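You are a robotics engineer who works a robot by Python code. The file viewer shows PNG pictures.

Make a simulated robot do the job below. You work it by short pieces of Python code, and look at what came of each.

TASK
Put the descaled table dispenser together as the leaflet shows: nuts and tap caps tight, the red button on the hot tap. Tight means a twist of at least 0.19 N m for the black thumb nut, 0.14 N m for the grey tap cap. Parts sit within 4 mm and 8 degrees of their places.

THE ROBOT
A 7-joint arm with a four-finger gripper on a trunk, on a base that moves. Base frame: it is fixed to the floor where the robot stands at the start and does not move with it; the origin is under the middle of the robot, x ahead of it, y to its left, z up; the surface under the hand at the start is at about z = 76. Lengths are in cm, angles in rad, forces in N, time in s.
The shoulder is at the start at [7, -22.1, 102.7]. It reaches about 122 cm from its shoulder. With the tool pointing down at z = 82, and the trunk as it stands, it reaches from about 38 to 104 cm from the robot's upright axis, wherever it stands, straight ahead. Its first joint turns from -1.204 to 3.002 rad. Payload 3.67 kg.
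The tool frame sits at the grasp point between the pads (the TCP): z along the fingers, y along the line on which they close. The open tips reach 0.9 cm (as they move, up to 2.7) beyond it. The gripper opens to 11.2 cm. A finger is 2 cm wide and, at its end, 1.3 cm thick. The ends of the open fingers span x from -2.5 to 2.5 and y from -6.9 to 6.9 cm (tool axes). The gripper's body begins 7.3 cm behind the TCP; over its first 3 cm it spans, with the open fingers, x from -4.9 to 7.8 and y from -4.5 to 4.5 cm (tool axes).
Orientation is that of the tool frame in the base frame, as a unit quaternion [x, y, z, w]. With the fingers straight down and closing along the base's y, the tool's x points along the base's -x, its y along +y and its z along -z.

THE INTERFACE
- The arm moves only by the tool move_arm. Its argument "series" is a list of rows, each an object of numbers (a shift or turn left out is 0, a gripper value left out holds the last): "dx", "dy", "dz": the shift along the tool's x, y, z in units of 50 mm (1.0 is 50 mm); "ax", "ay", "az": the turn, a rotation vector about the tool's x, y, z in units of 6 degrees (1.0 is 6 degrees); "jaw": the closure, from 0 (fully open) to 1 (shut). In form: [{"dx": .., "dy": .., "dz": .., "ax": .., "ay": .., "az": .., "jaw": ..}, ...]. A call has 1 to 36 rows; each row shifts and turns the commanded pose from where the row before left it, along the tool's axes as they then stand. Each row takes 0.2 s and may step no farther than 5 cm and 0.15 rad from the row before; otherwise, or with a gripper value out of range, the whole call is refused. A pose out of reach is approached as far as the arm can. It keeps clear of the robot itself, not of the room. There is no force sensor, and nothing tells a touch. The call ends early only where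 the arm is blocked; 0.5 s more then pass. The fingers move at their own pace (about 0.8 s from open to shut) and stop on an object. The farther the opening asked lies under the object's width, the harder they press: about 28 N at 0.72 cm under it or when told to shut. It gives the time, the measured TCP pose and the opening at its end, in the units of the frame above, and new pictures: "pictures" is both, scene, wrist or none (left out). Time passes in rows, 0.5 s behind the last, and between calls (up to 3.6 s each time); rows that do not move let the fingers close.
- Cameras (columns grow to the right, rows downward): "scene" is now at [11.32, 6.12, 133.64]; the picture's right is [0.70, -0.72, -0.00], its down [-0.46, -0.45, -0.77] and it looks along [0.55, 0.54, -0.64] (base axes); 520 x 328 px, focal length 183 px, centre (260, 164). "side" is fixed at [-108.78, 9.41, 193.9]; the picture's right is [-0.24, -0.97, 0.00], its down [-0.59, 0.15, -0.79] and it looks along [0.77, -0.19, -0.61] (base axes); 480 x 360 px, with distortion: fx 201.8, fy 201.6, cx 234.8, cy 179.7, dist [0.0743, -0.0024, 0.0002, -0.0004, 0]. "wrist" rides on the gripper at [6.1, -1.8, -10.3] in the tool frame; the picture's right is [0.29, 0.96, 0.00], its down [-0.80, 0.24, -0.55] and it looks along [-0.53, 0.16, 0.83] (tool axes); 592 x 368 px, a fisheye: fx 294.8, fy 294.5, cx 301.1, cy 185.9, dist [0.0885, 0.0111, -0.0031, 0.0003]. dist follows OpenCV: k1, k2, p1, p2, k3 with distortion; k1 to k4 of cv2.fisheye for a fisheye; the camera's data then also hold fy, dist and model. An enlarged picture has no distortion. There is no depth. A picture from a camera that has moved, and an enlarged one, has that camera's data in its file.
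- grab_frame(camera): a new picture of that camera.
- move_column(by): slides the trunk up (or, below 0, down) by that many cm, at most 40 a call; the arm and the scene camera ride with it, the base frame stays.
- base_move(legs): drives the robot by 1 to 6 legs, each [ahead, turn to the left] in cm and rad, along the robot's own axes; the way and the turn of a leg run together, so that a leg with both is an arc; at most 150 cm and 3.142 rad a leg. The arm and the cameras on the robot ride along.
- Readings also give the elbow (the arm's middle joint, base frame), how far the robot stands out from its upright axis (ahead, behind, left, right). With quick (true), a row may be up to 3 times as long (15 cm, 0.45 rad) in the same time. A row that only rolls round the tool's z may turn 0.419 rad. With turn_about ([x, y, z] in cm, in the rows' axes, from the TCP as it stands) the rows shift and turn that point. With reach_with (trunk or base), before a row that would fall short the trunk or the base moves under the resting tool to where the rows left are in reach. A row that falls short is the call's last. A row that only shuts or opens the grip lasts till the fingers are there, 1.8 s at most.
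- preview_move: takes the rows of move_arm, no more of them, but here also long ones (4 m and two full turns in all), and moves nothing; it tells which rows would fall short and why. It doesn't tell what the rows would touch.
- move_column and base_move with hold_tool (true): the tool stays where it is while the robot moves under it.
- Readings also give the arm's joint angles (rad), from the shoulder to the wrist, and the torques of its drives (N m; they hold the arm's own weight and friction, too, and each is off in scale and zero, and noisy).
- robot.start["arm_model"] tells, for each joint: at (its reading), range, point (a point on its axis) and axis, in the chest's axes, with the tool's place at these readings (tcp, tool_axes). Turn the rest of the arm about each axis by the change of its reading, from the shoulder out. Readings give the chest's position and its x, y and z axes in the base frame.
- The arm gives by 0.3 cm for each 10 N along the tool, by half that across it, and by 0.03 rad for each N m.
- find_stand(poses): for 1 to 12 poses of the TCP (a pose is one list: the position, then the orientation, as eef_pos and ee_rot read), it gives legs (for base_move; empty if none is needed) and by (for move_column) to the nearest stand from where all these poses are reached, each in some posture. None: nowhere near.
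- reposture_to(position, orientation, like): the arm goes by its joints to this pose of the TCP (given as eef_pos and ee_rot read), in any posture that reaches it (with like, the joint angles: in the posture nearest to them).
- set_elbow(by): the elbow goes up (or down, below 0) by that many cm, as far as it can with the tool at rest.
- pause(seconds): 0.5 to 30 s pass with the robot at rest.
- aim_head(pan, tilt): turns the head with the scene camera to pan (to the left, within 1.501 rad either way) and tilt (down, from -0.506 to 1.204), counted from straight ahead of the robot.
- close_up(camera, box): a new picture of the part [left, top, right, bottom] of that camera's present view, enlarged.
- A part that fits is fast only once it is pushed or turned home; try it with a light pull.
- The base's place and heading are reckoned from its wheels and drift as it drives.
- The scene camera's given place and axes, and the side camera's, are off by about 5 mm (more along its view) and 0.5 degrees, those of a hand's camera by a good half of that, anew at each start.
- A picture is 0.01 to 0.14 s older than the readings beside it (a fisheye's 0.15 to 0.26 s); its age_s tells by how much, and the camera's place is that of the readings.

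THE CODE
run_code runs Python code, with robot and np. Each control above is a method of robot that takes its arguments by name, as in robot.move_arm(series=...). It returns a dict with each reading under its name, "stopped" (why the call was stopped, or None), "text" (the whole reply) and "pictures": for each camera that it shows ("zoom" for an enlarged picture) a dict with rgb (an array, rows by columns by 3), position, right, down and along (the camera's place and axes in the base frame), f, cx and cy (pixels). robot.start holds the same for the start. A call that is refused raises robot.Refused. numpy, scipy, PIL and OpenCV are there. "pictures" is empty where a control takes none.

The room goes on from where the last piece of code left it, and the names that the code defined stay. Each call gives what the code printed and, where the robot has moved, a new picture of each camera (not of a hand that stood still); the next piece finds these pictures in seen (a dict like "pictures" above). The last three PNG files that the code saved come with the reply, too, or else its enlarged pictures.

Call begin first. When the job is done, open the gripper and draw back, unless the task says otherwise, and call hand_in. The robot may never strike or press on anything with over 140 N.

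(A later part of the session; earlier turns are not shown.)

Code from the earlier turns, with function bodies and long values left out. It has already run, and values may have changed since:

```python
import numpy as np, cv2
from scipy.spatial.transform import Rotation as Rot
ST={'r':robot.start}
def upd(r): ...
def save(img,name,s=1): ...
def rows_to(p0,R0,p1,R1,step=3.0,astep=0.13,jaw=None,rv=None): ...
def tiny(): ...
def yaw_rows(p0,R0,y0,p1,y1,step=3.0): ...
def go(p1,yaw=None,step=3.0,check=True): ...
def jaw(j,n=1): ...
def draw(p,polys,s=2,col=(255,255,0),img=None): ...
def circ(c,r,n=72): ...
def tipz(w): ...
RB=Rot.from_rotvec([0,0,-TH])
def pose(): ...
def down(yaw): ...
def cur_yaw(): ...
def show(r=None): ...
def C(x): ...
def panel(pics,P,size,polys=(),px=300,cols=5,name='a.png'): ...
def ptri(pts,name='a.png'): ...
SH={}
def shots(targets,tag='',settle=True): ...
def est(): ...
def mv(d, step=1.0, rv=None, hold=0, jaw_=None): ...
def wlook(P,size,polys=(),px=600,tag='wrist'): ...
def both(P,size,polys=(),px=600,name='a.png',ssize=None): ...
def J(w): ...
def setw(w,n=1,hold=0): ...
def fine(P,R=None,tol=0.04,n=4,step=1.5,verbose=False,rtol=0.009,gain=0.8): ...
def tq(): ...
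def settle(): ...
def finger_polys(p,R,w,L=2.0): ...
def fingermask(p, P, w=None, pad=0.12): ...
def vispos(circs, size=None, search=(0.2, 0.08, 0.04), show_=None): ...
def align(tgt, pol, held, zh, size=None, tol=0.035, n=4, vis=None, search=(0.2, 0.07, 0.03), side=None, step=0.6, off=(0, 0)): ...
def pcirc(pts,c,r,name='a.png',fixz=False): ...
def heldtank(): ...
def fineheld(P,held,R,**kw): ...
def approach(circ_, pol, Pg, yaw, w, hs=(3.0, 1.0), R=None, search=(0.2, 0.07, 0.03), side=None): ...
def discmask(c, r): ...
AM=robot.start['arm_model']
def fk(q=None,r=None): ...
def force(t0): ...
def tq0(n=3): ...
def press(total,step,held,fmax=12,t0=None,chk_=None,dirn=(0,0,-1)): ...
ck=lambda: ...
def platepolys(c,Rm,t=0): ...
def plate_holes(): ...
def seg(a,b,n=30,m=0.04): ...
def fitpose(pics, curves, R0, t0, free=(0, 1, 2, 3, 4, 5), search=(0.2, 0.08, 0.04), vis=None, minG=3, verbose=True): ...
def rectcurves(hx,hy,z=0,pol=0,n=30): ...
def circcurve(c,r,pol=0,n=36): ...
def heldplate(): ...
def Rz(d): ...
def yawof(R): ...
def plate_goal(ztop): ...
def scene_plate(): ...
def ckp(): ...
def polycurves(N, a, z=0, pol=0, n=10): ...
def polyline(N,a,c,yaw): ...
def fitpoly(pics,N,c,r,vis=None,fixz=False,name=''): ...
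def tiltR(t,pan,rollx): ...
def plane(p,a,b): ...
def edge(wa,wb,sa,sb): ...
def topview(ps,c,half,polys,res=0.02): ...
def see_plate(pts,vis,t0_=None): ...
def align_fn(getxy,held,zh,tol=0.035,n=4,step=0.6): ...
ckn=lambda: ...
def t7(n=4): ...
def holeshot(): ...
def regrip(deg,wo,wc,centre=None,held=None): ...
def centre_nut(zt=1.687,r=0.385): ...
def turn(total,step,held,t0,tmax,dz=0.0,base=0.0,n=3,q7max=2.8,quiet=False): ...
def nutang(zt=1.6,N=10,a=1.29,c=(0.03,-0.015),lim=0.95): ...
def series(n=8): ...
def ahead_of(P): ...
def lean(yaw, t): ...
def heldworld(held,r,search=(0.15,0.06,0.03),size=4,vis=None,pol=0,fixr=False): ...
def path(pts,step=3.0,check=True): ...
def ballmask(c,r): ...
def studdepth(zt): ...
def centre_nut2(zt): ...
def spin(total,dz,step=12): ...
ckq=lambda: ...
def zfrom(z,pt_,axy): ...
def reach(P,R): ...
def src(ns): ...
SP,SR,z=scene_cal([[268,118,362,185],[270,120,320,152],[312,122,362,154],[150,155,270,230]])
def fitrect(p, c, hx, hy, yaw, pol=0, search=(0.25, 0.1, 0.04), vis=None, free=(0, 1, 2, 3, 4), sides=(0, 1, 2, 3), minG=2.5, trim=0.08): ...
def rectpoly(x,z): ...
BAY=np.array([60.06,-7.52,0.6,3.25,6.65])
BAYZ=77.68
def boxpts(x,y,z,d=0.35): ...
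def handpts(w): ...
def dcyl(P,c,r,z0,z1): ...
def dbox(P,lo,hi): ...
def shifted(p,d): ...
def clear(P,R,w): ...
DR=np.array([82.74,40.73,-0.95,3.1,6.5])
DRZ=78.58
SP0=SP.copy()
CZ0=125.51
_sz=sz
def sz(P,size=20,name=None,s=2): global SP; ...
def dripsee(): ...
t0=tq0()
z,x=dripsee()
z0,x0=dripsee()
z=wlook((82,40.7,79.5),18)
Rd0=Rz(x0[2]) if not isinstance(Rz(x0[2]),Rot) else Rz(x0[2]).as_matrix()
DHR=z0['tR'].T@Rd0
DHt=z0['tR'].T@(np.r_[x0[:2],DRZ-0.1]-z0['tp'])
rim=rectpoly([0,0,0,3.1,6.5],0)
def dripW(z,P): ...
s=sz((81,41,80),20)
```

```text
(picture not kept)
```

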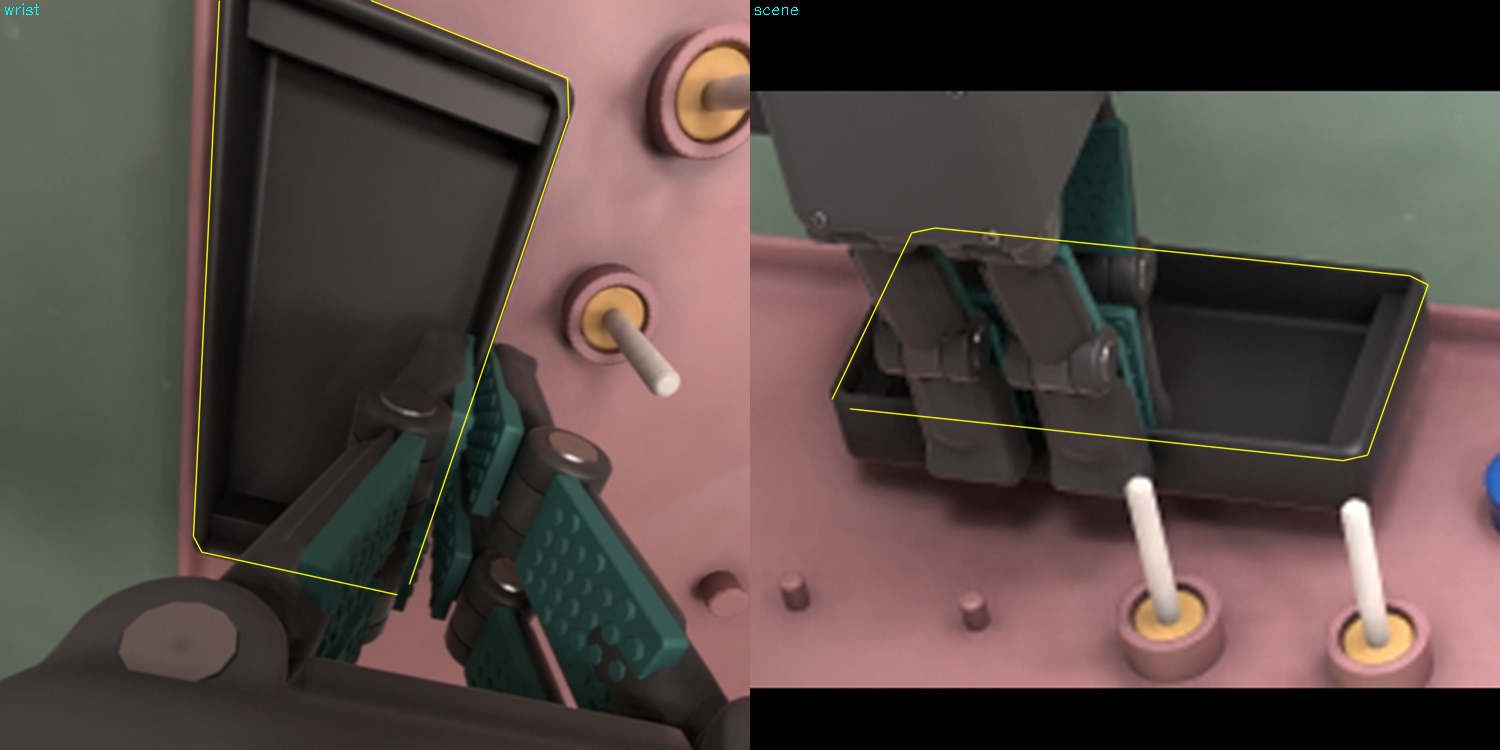

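```python
tiny()
EH=DHt+DHR@np.array([-3.1,0,-2.0])
def Rdrip(a): return Rot.from_matrix((Rot.from_euler('z',0.6,degrees=True)*Rot.from_rotvec([0,-np.radians(a),0])).as_matrix()@DHR.T)
def Pd(e,a): R=Rdrip(a);return np.array(e)-R.apply(EH),R
p,R=pose()
path([(p+[0,0,9],R),Pd((58,30,86),0),Pd((54,12,81),10)],step=2.5)
for e in((53.5,5,79.4),(53.5,-7.52,79.4),(56.5,-7.52,79),(56.98,-7.52,77.3)): print(e,clear(*Pd(e,18),0.3))
path([Pd((53.5,5,79.4),18),Pd((53.5,-7.52,79.4),18)],step=1.5);settle();show()
z=wlook((58,-7.5,78.5),20);s=sz((58,-7.5,79),22)
panel([z,s],(58,-7.5,78.5),20,[dripW(z,rim),rectpoly(BAY,BAYZ)],px=750,name='a.png');
```

```text
(53.5, 5, 79.4) {'H': 4.75, 'C': 10.13, 'wall': 9.39, 'nut': 11.83, 'low': 79.99, 'body': 88.39}
(53.5, -7.52, 79.4) {'H': 4.19, 'C': 4.56, 'wall': 9.29, 'nut': 11.92, 'low': 79.99, 'body': 88.39}
(56.5, -7.52, 79) {'H': 1.19, 'C': 1.8, 'wall': 6.29, 'nut': 9.19, 'low': 79.59, 'body': 87.99}
(56.98, -7.52, 77.3) {'H': 0.72, 'C': 0.75, 'wall': 5.81, 'nut': 9.26, 'low': 77.89, 'body': 86.29}
t 1365.8 T [52.381 -6.354 82.87 ] yaw 90.4 z [ 0.308 -0.    -0.951] w 0.32 q [ 1.934  1.018  0.461  2.477 -2.475 -1.082  0.506] stop None
at 1366 s; pictures: scene, wrist, side, t.png, a.png
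```

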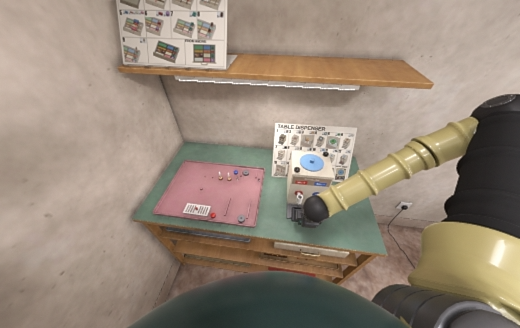

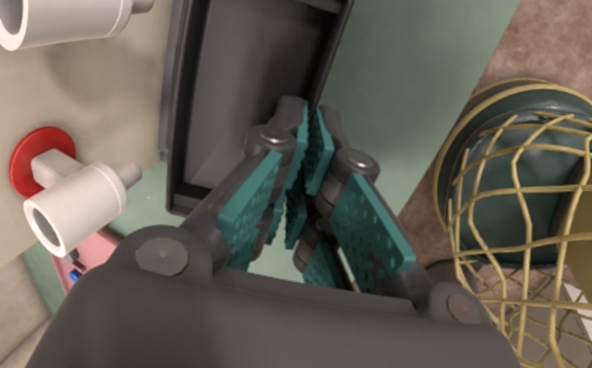

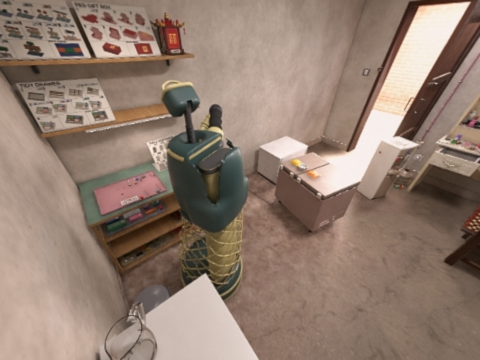

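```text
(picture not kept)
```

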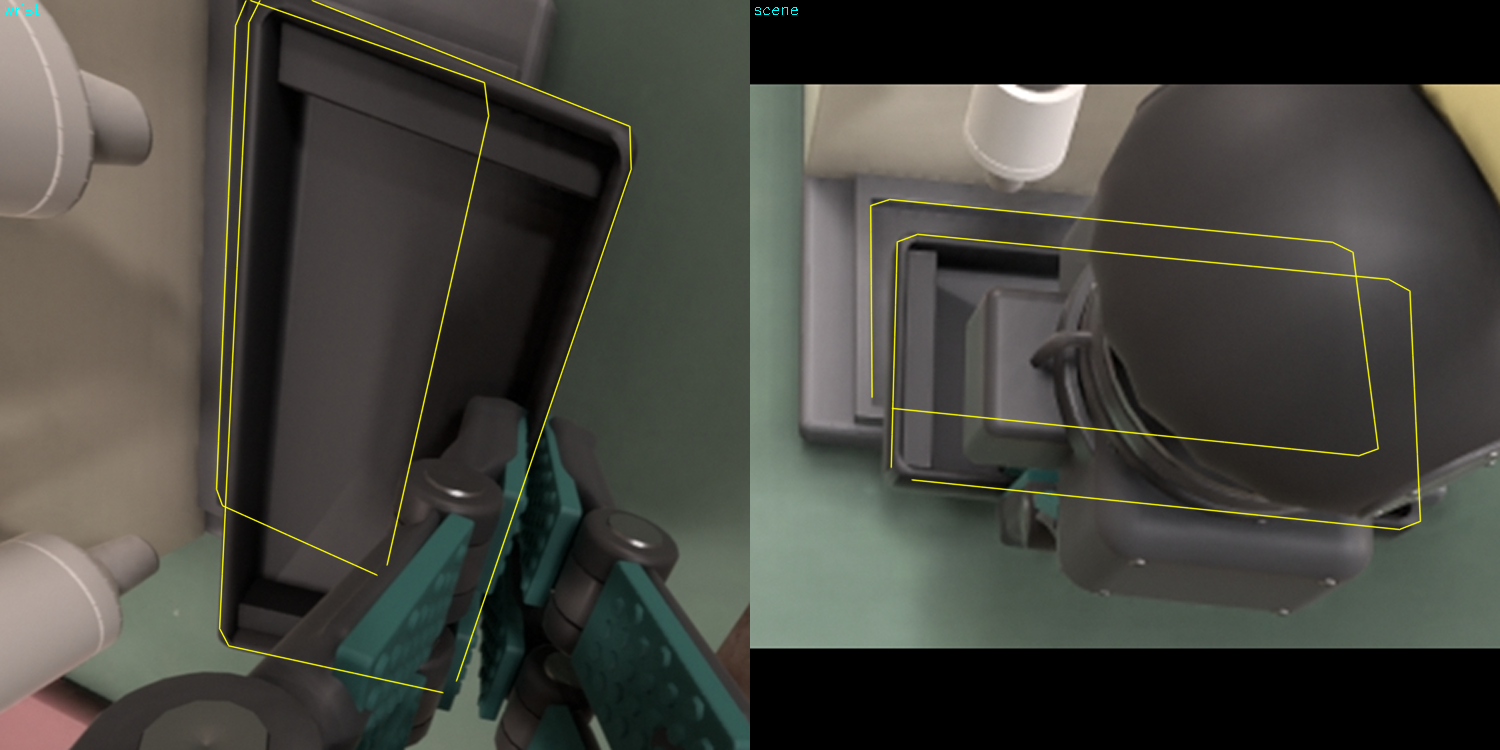

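```python
tiny()
t0=tq0()
path([Pd((56.4,-7.52,78.8),18)],step=0.7);fine(*Pd((57.02,-7.52,78.1),18),tol=0.1,n=1,step=0.4);settle();show();print(force(t0))
bot=rectpoly([0,0,0,3.1,6.5],-2.0)
def driplook():
    z=wlook((58,-7.5,80),26);s=sz((58.5,-2.0,78.5),9);print('e',z['tp']+z['tR']@EH)
    pol=[dripW(z,rim),rectpoly(BAY,BAYZ),C(tapHo),C(tapCo),circ(np.r_[tapHo[:2],86.5],1.3),circ(np.r_[tapCo[:2],86.5],1.3)]
    save(draw(z,pol,1.6),'a.png');save(np.hstack([draw(s,[],1.6),draw(s,[dripW(z,rim),dripW(z,bot),rectpoly(BAY,BAYZ)],1.6)]),'b.png');return z,s
z,s=driplook()
```

```text
fine 1 err [ 0.048 -0.012  0.138] rot [ 3.972 -0.11  -0.415]
t 1369.5 T [55.982 -6.273 81.4  ] yaw 90.4 z [ 0.308 -0.    -0.951] w 0.32 q [ 1.937  1.002  0.457  2.398 -2.443 -1.018  0.463] stop None
[-0.851 -0.011 -0.985]
e [56.963 -7.527 77.967]
at 1370 s; pictures: scene, wrist, side, t.png, a.png, b.png
```

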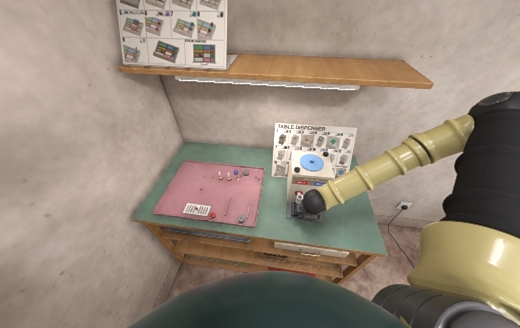

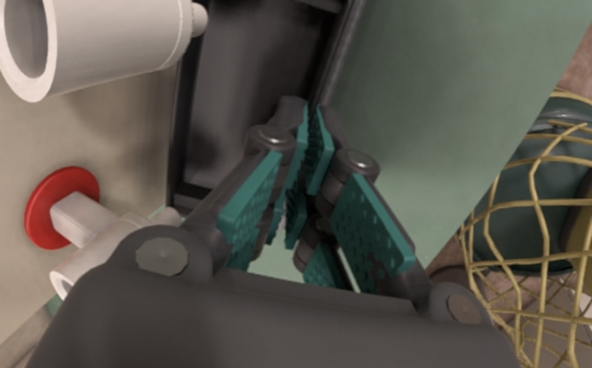

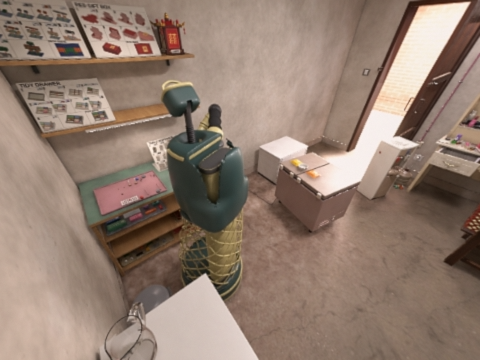

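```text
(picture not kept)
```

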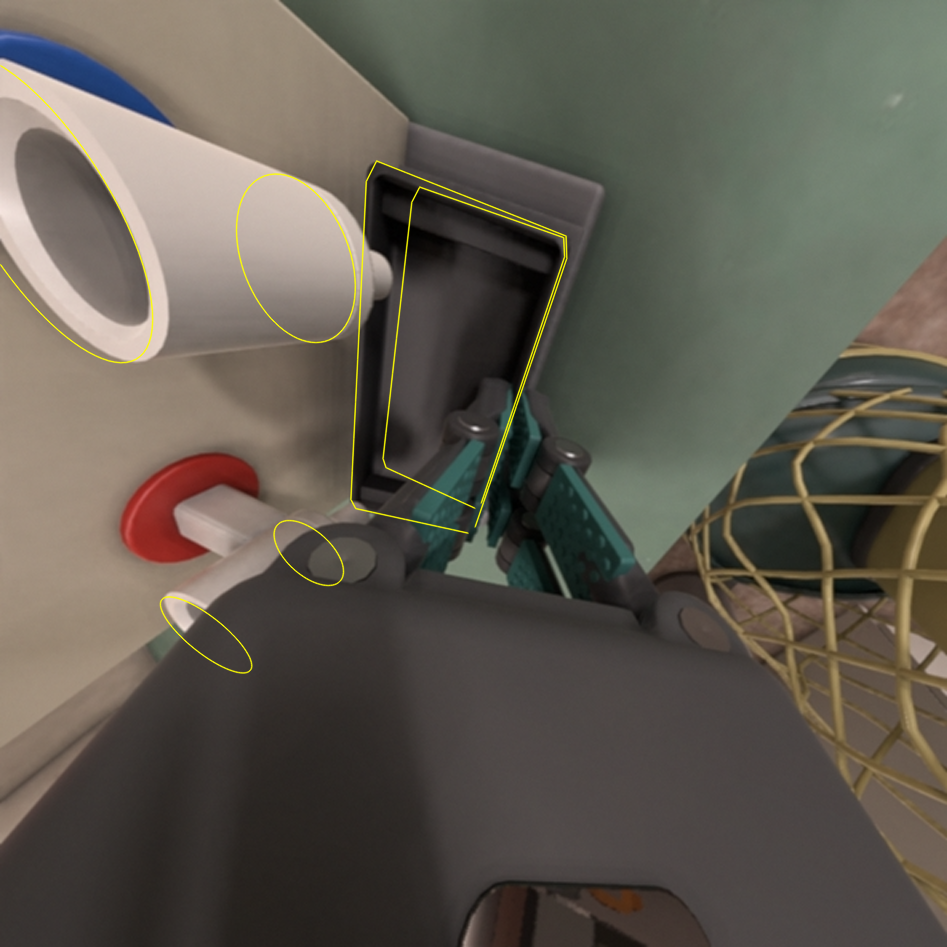

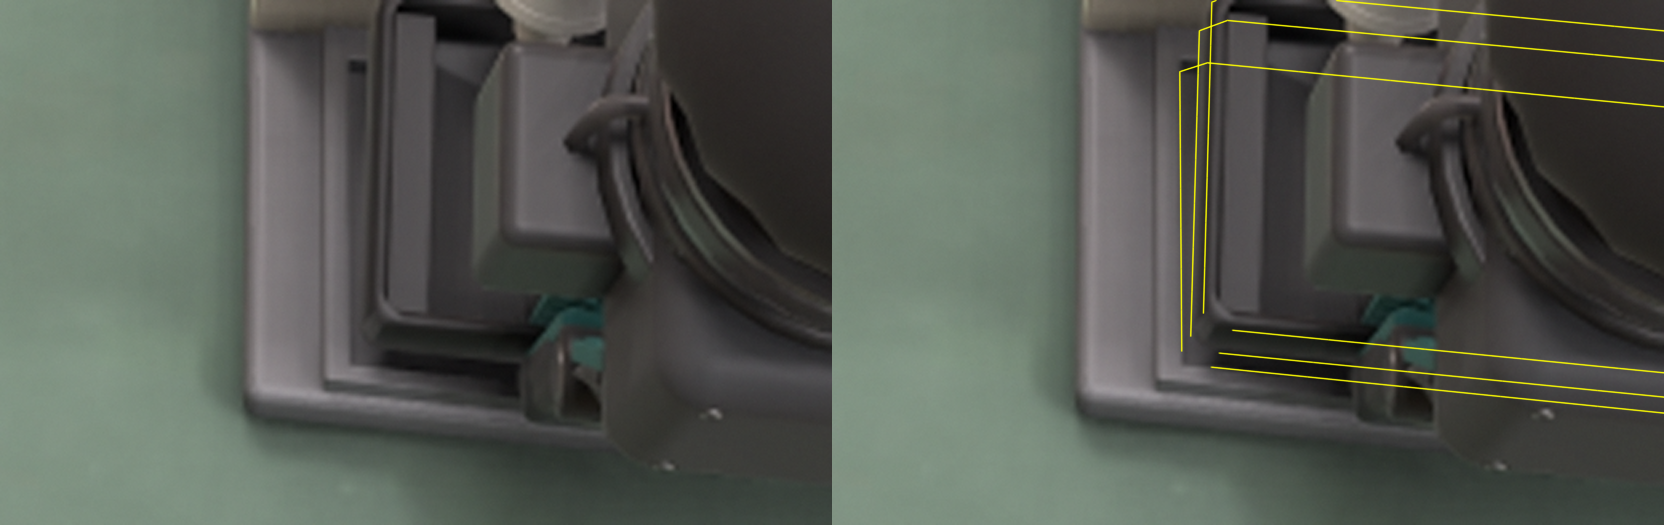

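```python
tiny()
t0=tq0()
mv([-0.05,0.04,-0.3],0.15);print(force(t0))
press(0.45,0.15,EH,fmax=3,t0=t0);settle();z,s=driplook();show()
```

```text
[0.169 0.533 0.197]
  cmd 0.15 [56.867 -7.43  77.634] lag 0.10 F [-0.3 -0.4  1.8] 
  cmd 0.30 [57.017 -7.45  77.524] lag 0.14 F [-0.2 -0.1  1.6] 
  cmd 0.45 [56.887 -7.503 77.292] lag 0.06 F [ 3.3  0.6 -1.8] 
e [56.88  -7.504 77.302]
t 1373.8 T [55.939 -6.396 80.79 ] yaw 90.4 z [ 0.311 -0.001 -0.951] w 0.32 q [ 1.916  0.995  0.461  2.389 -2.463 -1.016  0.475] stop None
at 1374 s; pictures: scene, wrist, side, t.png, a.png, b.png
```

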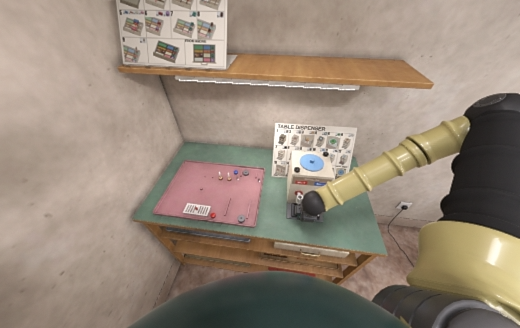

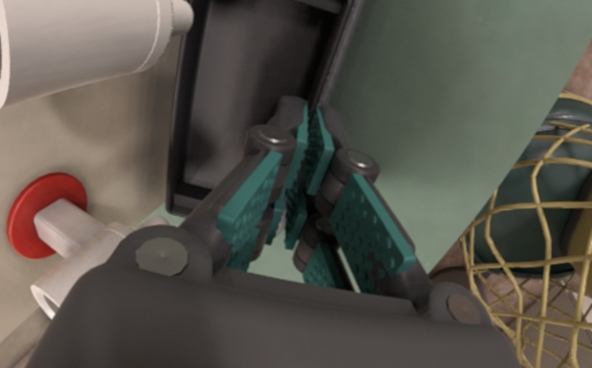

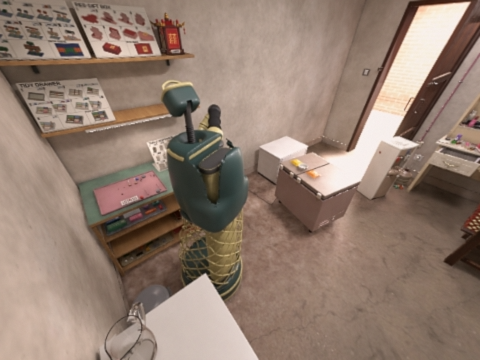

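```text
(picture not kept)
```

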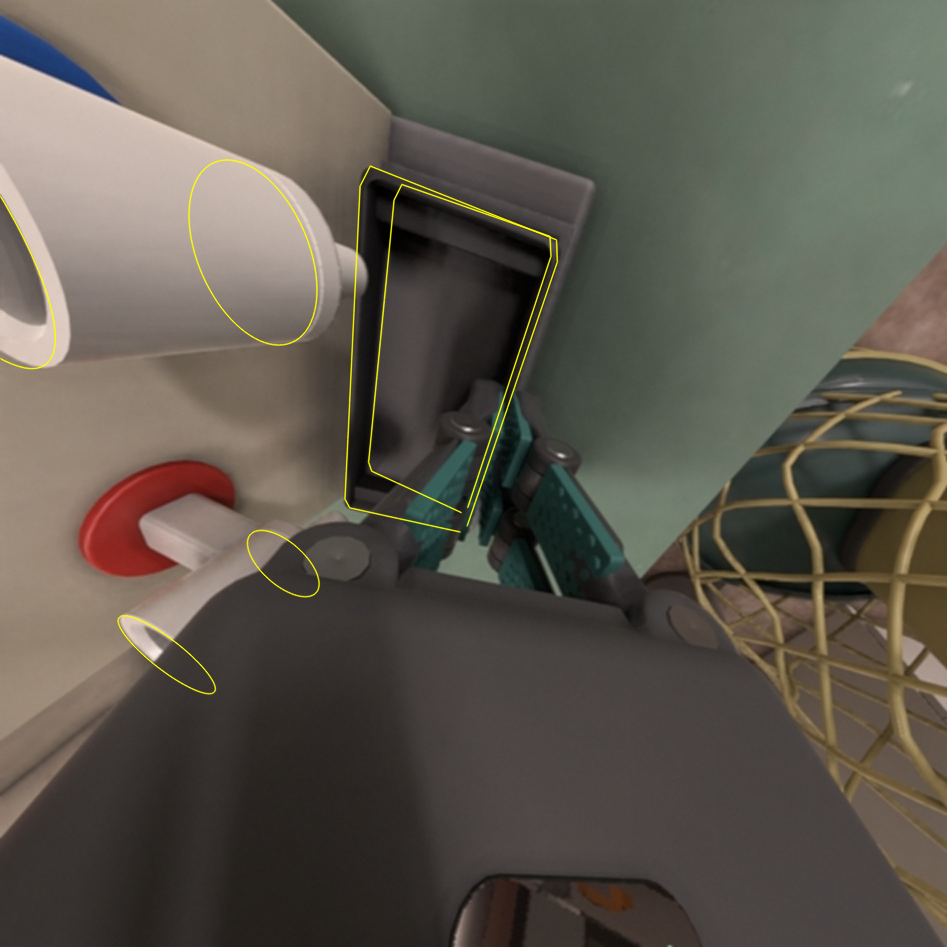

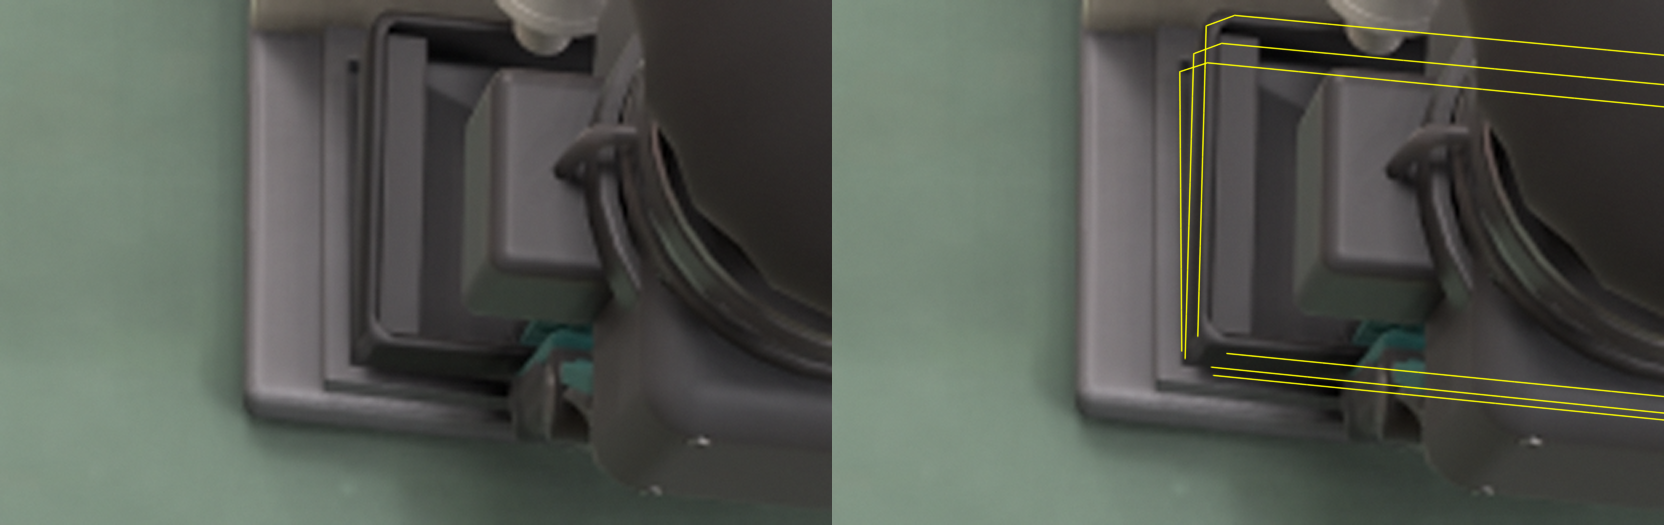

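```python
tiny()
setw(0.5,n=1,hold=1);setw(2.0,n=10,hold=1);settle();show();print(force(t0))
z=wlook((58,-7.5,79),20);s=sz((58.5,-2.0,78.5),9)
pol=[rectpoly([60.06,-7.52,0.6,3.1,6.5],79.2)]
save(draw(z,pol,1.4),'a.png');save(np.hstack([draw(s,[],1.6),draw(s,pol,1.6)]),'b.png')
```

```text
t 1377.4 T [55.882 -6.426 80.83 ] yaw 90.5 z [ 0.31   0.004 -0.951] w 2.01 q [ 1.918  0.998  0.459  2.389 -2.463 -1.012  0.473] stop None
[0.179 0.38  0.723]
at 1377 s; pictures: scene, wrist, side, t.png, a.png, b.png
```

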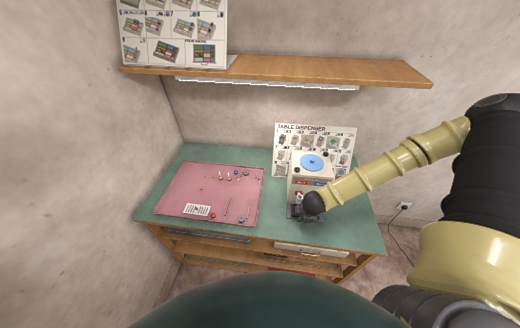

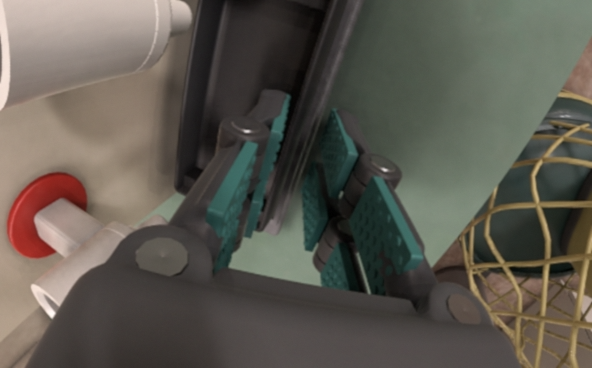

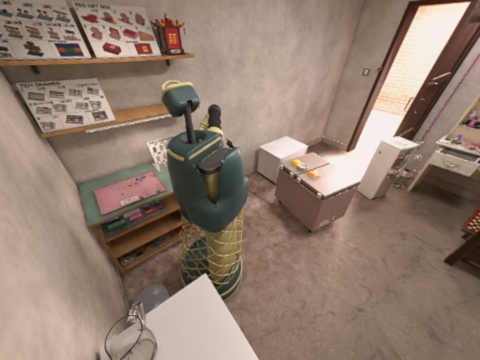

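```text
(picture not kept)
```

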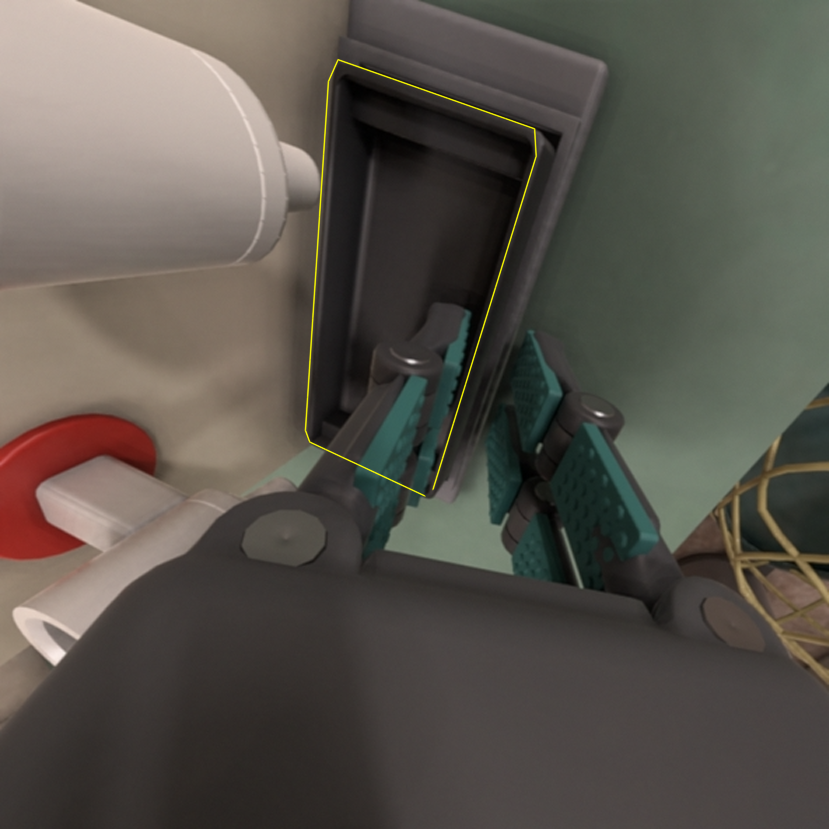

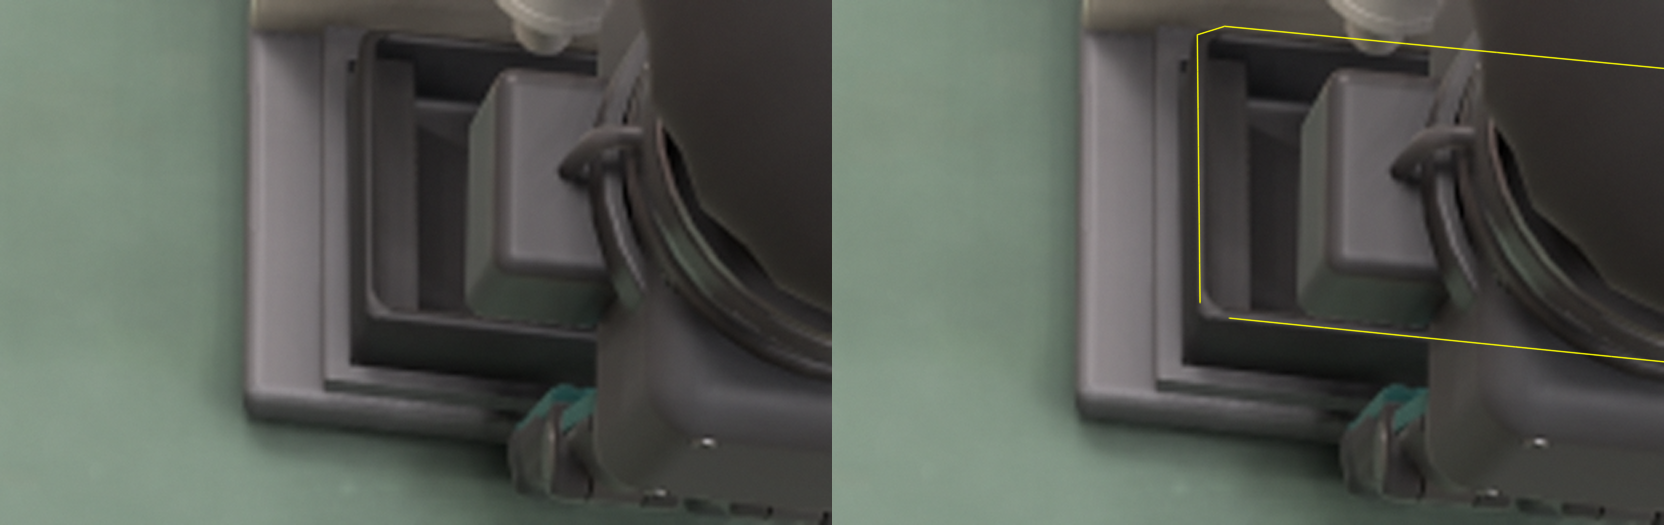

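```python
tiny()
p,R=pose();print(clear(p+[0,0,1.0],R,2.0),clear(p+[0,0,1.9],R,2.0))
mv([0,0,1.9],0.3);mv([-2,0,0.8],0.6);print(force(t0))
path([((53.5,2,86),down(90)),((54,6,92),down(45))],step=2);setw(11.18);go((54,-1,97),0)
SH['drip3']=[];tg={'drip3':((60.06,-7.5,78.5),17)}
for i,P in enumerate([(54,-2,97),(52.5,-8,92),(53,-13,96)]):
    go(P,0);shots(tg,'e%d'%i)
ims=[]
for p in SH['drip3']:
    x,n,inl=fitrect(p,(60.06,-7.52,79.15),3.1,6.5,0.6,pol=1,search=(0.3,0.12,0.04),vis=fingermask,sides=(1,));print(p['tag'],x,n,inl)
panel(SH['drip3'],(60.06,-7.5,78.5),17,[rectpoly([60.06,-7.52,0.6,3.1,6.5],79.2)],px=560,name='b.png');panel(SH['drip3'],(60.06,-7.5,78.5),17,px=560,name='a.png');
```

```text
{'H': 0.66, 'C': 1.13, 'wall': 5.08, 'nut': 9.08, 'low': 78.57, 'body': 87.36} {'H': 0.39, 'C': 1.78, 'wall': 5.08, 'nut': 8.8, 'low': 79.47, 'body': 88.26}
[ 0.549 -0.002  2.244]
e0 [60.114 -7.519  0.603  3.156  6.5  ] [(1, 26)] 1.0
e1 [60.018 -7.521  0.519  3.058  6.5  ] [(1, 39)] 1.0
e2 [59.985 -7.523  2.373  3.025  6.5  ] [(1, 22)] 0.6296296296296297
at 1390 s; pictures: scene, wrist, side, t.png, b.png, a.png
```

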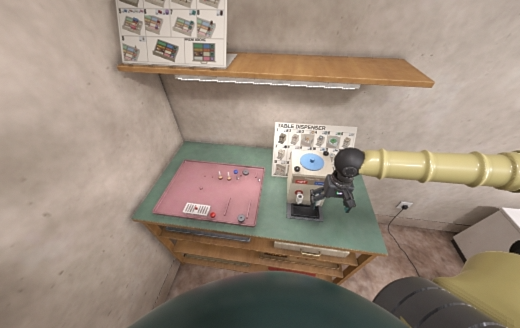

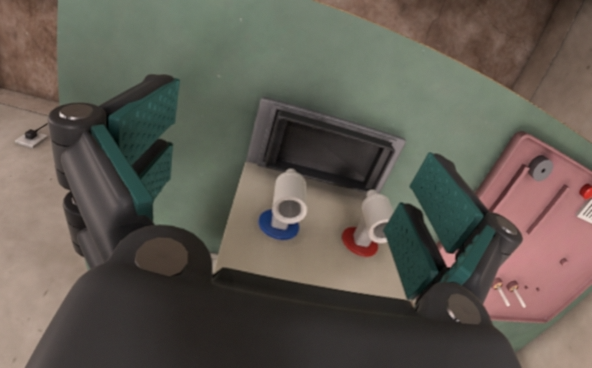

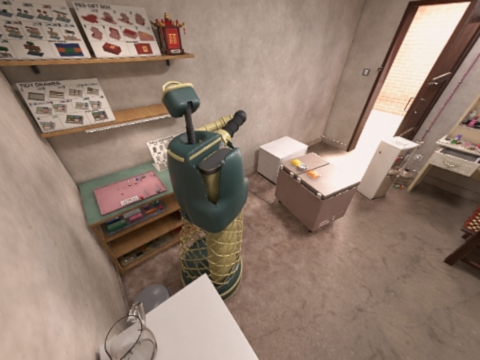

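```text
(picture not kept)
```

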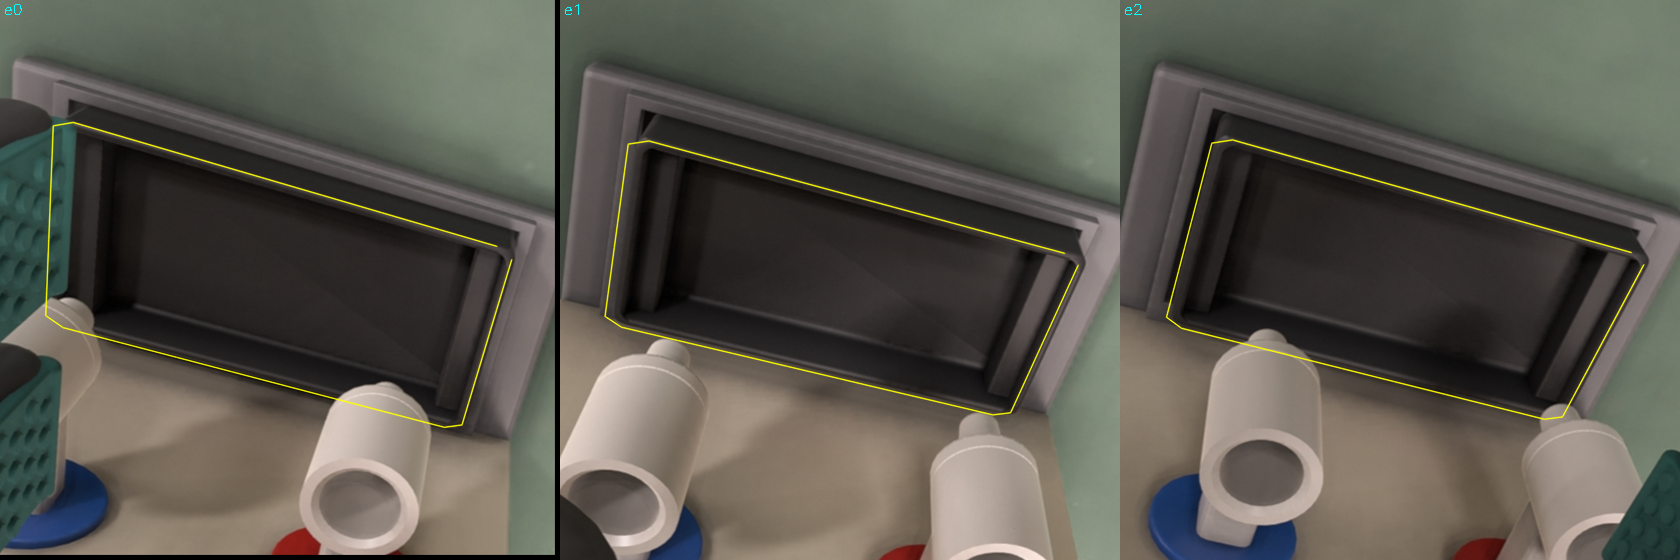

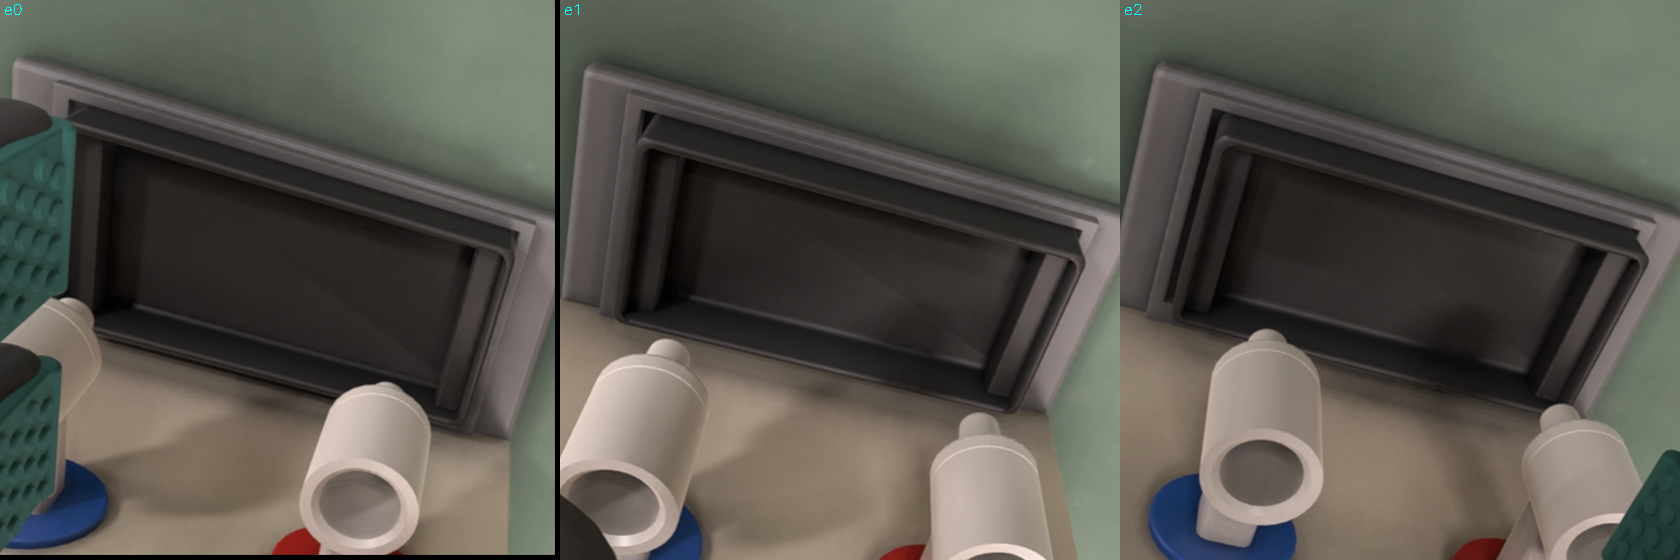

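```python
tiny()
for x in ([(94,311),(657,312),(1210,313)],[(436,403),(985,391),(1535,393)],[(104,140),(685,158),(1251,156)],[(473,249),(1041,254),(1604,255)]): ptri(x,'a.png')
print(AM['range'])
def handpts(w):
    zt=tipz(w);o=[]
    for sg in(1,-1):
        for xs in((0.5,2.5),(-2.5,-0.5)):
            for th,z0,z1 in((1.3,zt-1,zt),(1.55,zt-4,zt-1),(1.9,zt-5.3,zt-4)):
                o.append(boxpts(xs,(w/2,w/2+th),(z0,z1),0.25)*[1,sg,1])
            xs2=(xs[0]-0.15,xs[1]+0.15)
            o.append(boxpts(xs2,(w/2,w/2+2.3),(zt-7.3,zt-5.3),0.25)*[1,sg,1])
            o.append(boxpts(xs2,(min(w/2,1.3),max(w/2+2.3,3.6)),(-7.3,zt-7))*[1,sg,1])
    o.append(boxpts((-4.9,4.9),(-4.5,4.5),(-16,-7.3),0.5));o.append(boxpts((4.9,7.8),(-4.5,4.5),(-14,-7.3),0.5))
    return np.vstack(o)
for t in(50,55,60):
  for yw,tt,c in((180,t,np.array([-2.5,0,2.55])),(0,-t,np.array([2.5,0,2.55]))):
    R=lean(yw,tt);print(t,yw,clear(np.array([60.25,-7.45,80.3])-R.apply(c),R,1.1),clear(np.array([60.25,-7.45,79.3])-R.apply(c),R,1.8))
    p0,R0=pose();y0=cur_yaw();rows=yaw_rows(p0,R0,y0,np.array([56,20,92.]),yw,step=20) if yw==0 else rows_to(p0,R0,(56,20,92),down(90),step=20,astep=0.8)+rows_to((56,20,92),down(90),(56,30,92),down(180),step=20,astep=0.8)
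    pa=np.array([56,20,92.]) if yw==0 else np.array([56,30,92.]);Ra=down(yw)
    for P in((55.6,44.3,82),(55.6,44.3,77.3),(55.6,44.3,82),(55,10,82),(55,-7.5,81),(60.25,-7.5,80.3),(60.25,-7.5,79.3)):
        Pb=np.array(P)-R.apply(c);rows+=rows_to(pa,Ra,Pb,R,step=15,astep=0.5);pa,Ra=Pb,R
    print(len(rows),robot.preview_move(series=rows)['text'][:300])
```

```text
tri [ 62.639 -12.681  78.805] [0.063 0.114 0.072]
tri [62.581 -1.953 78.688] [0.012 0.038 0.042]
tri [ 57.482 -12.789  78.649] [0.1   0.189 0.114]
tri [57.256 -2.188 78.975] [0.019 0.048 0.037]
[[-1.15192, 2.96706], [-0.40143, 2.56563], [-2.56563, 2.56563], [0.03491, 2.51327], [-2.86234, 2.86234], [-2.00713, 2.00713], [-3.00197, 3.00197]]
50 180 {'H': -0.11, 'C': 0.04, 'wall': 0.49, 'nut': 7.09, 'low': 80.26, 'body': 84.79} {'H': -0.44, 'C': -0.29, 'wall': 0.45, 'nut': 7.76, 'low': 79.23, 'body': 83.79}
15 would fall short: row 13, 14, 15 (row 13: joint 4, 5 at its end (1 is at the shoulder); short by 6.0 cm and 0.0 rad; another posture of the arm reaches the last pose; with reach_with the robot looks for a place from which the rows are in reach)
50 0 {'H': -0.11, 'C': 0.04, 'wall': 0.49, 'nut': 9.9, 'low': 80.26, 'body': 82.57} {'H': -0.44, 'C': -0.29, 'wall': 0.45, 'nut': 10.61, 'low': 79.23, 'body': 81.57}
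13 would fall short: row 11, 12, 13 (row 11: joint 4, 5 at its end (1 is at the shoulder); short by 6.3 cm and 0.0 rad; another posture of the arm reaches the last pose; with reach_with the robot looks for a place from which the rows are in reach)
55 180 {'H': 0.19, 'C': 0.33, 'wall': 0.83, 'nut': 8.12, 'low': 80.26, 'body': 83.98} {'H': -0.13, 'C': -0.02, 'wall': 0.79, 'nut': 8.73, 'low': 79.23, 'body': 82.98}
15 would fall short: row 13, 14, 15 (row 13: joint 4, 5 at its end (1 is at the shoulder); short by 5.5 cm and 0.0 rad; another posture of the arm reaches the last pose; with reach_with the robot looks for a place from which the rows are in reach)
55 0 {'H': 0.19, 'C': 0.33, 'wall': 0.83, 'nut': 10.85, 'low': 80.26, 'body': 81.61} {'H': -0.13, 'C': -0.02, 'wall': 0.79, 'nut': 11.52, 'low': 79.23, 'body': 80.61}
13 would fall short: row 11, 12, 13 (row 11: joint 4, 5, 7 at its end (1 is at the shoulder); short by 5.7 cm and 0.017 rad; another posture of the arm reaches the last pose; with reach_with the robot looks for a place from which the rows are in reach)
60 180 {'H': 0.34, 'C': 0.49, 'wall': 1.2, 'nut': 9.25, 'low': 80.27, 'body': 83.15} {'H': 0.03, 'C': 0.16, 'wall': 1.15, 'nut': 9.81, 'low': 79.24, 'body': 82.15}
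16 would fall short: row 14 (row 14: joint 4 at its end (1 is at the shoulder); short by 2.2 cm and 0.0 rad; another posture of the arm reaches the last pose; with reach_with the robot looks for a place from which the rows are in reach)
60 0 {'H': 0.34, 'C': 0.49, 'wall': 1.2, 'nut': 11.85, 'low': 80.27, 'body': 80.64} {'H': 0.03, 'C': 0.16, 'wall': 1.15, 'nut': 12.5, 'low': 79.24, 'body': 79.64}
14 would fall short: row 12, 13, 14 (row 12: joint 4, 5, 7 at its end (1 is at the shoulder); short by 6.7 cm and 0.017 rad; another posture of the arm reaches the last pose; with reach_with the robot looks for a place from which the rows are in reach)
at 1390 s; pictures: scene, wrist, side, t.png
```

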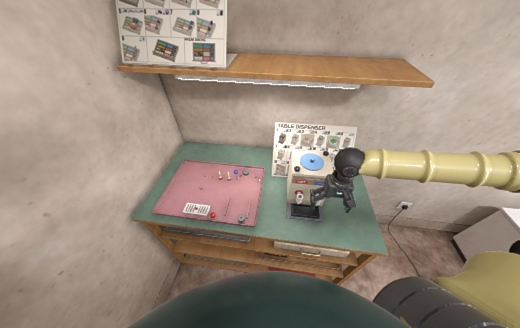

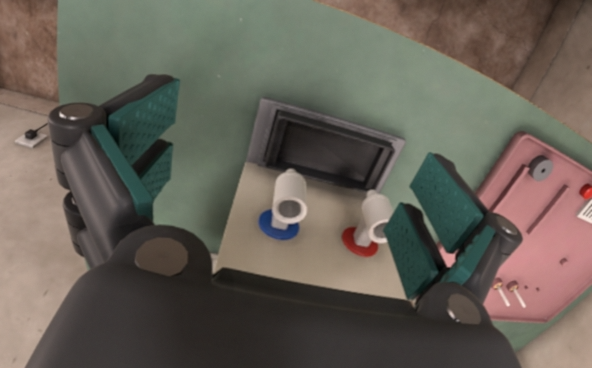

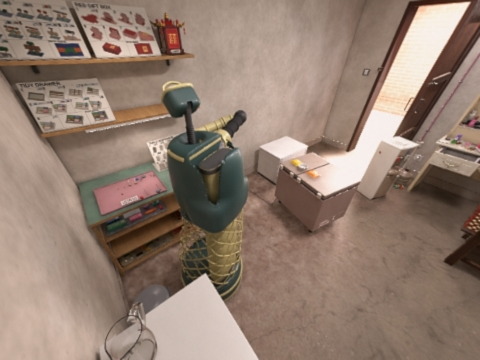

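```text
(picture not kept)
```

```python
tiny()
go((54,8,96),0);go((56,25,94),90);go((56,36,92),180);upd(robot.move_column(by=8,hold_tool=True));show();print(ST['r']['chest position'],ST['r']['trunk travel left (down, up)'],RB.apply(ST['r']['elbow']))
cG=np.array([-2.5,0,2.55])
for t in(60,64,68):
    R=lean(180,t);print(t,clear(np.array([60.15,-7.45,80.3])-R.apply(cG),R,1.1),clear(np.array([60.15,-7.45,79.3])-R.apply(cG),R,1.6))
    pa,Ra=pose();rows=[]
    for P in((55.6,44.3,82),(55.6,44.3,77.3),(55.6,44.3,82),(55,10,82),(54.5,-7.5,81),(60.25,-7.5,80.3),(60.25,-7.5,79.3)):
        Pb=np.array(P)-R.apply(cG);rows+=rows_to(pa,Ra,Pb,R,step=8,astep=0.3);pa,Ra=Pb,R
    print(len(rows),robot.preview_move(series=rows)['text'][:300])
```

```text
t 1400.6 T [56.007 36.167 92.1  ] yaw 179.6 z [-0.002  0.002 -1.   ] w 11.19 q [ 1.709  0.262  1.002  1.805 -1.553 -1.023 -1.265] stop None
[-3.11, 4.6, 134.04] [-78.9, 5.1] [ 64.312  -3.843 139.26 ]
60 {'H': 0.38, 'C': 0.54, 'wall': 1.3, 'nut': 9.33, 'low': 80.27, 'body': 83.15} {'H': 0.15, 'C': 0.31, 'wall': 1.26, 'nut': 9.89, 'low': 79.25, 'body': 82.15}
16 every row is in reach
64 {'H': 0.53, 'C': 0.67, 'wall': 1.6, 'nut': 10.27, 'low': 80.27, 'body': 82.46} {'H': 0.43, 'C': 0.58, 'wall': 1.57, 'nut': 10.81, 'low': 79.26, 'body': 81.46}
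16 every row is in reach
68 {'H': 0.53, 'C': 0.67, 'wall': 1.92, 'nut': 11.24, 'low': 80.28, 'body': 81.76} {'H': 0.72, 'C': 0.82, 'wall': 1.88, 'nut': 11.75, 'low': 79.26, 'body': 80.76}
16 every row is in reach
at 1401 s; pictures: scene, wrist, side, t.png
```

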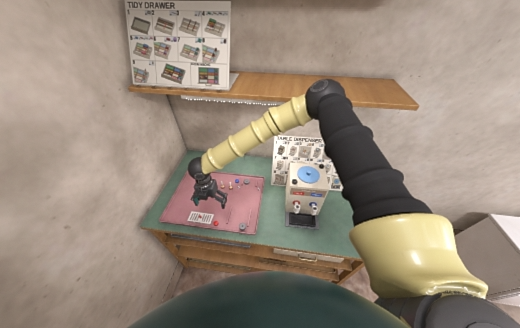

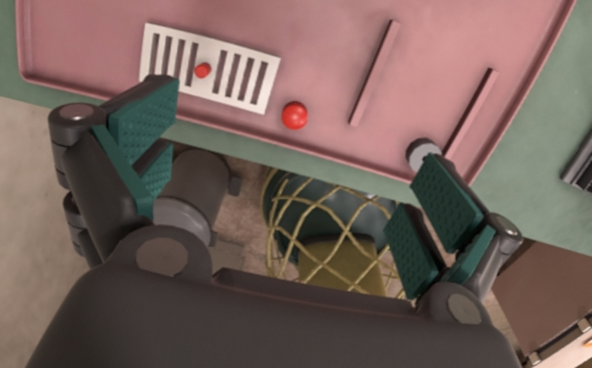

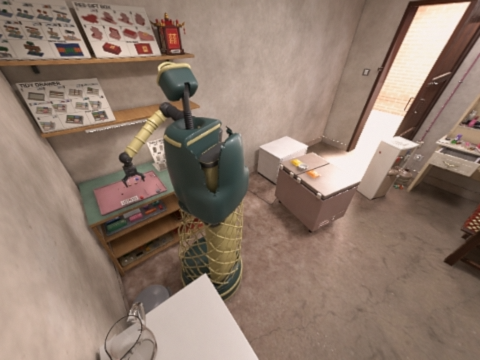

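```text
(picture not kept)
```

```python
tiny()
setw(2.6);RG=lean(178.4,64);GZ=77.15
path([(np.array([55.5,44.34,83])-RG.apply(cG),RG)],step=2)
fine(np.array([55.5,44.34,79.6])-RG.apply(cG),RG,tol=0.15,n=1,step=0.8);settle();show()
def grsee(c=(55.37,44.34),zt=None,yaw=-1.6,search=(0.3,0.1,0.04)):
    zt=zt or GZ;z=wlook(np.r_[c,zt],17);x,n,inl=fitrect(z,np.r_[c,zt],2.68,6.075,yaw,pol=-1,search=search,vis=fingermask,free=(0,1,2,3,4))
    print(x,n,'%.2f'%inl,'corner',z['tp']+z['tR']@cG);return z,x
z,x=grsee();s=sz((55,44,78),20)
panel([z,s],(55.4,44.3,77.5),17,[rectpoly(x,GZ),circ(np.r_[x[:2],78.41],0.5)],px=750,name='a.png');
```

```text
fine 1 err [ 0.021  0.066 -0.04 ] rot [-3.771  0.309 -5.327]
t 1405.7 T [54.278 44.355 83.04 ] yaw 178.3 z [ 0.899 -0.02  -0.438] w 2.52 q [ 1.593 -0.311  0.661  1.656 -2.313 -1.623 -0.429] stop None
[55.339 44.341 -1.534  2.685  6.075] [(1, 6), (3, 8)] 1.00 corner [55.517 44.299 79.674]
at 1406 s; pictures: scene, wrist, side, t.png, a.png
```

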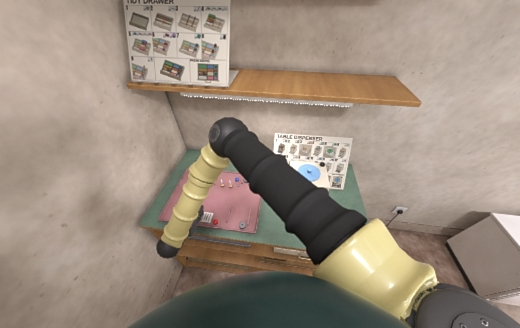

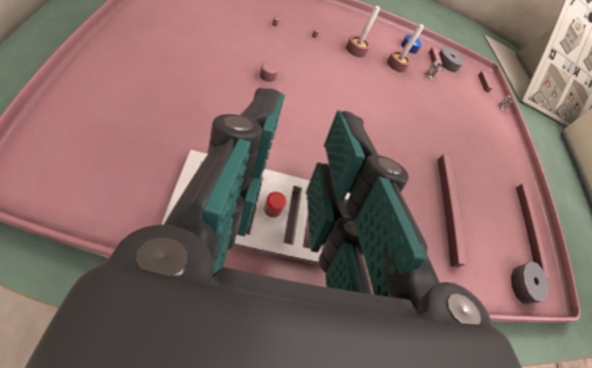

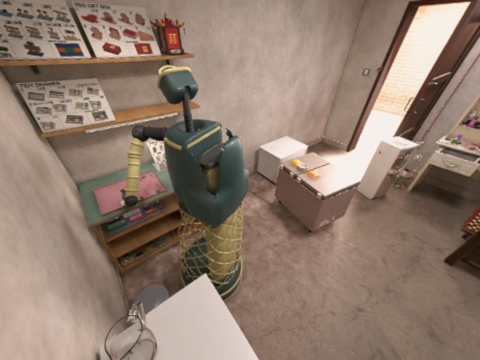

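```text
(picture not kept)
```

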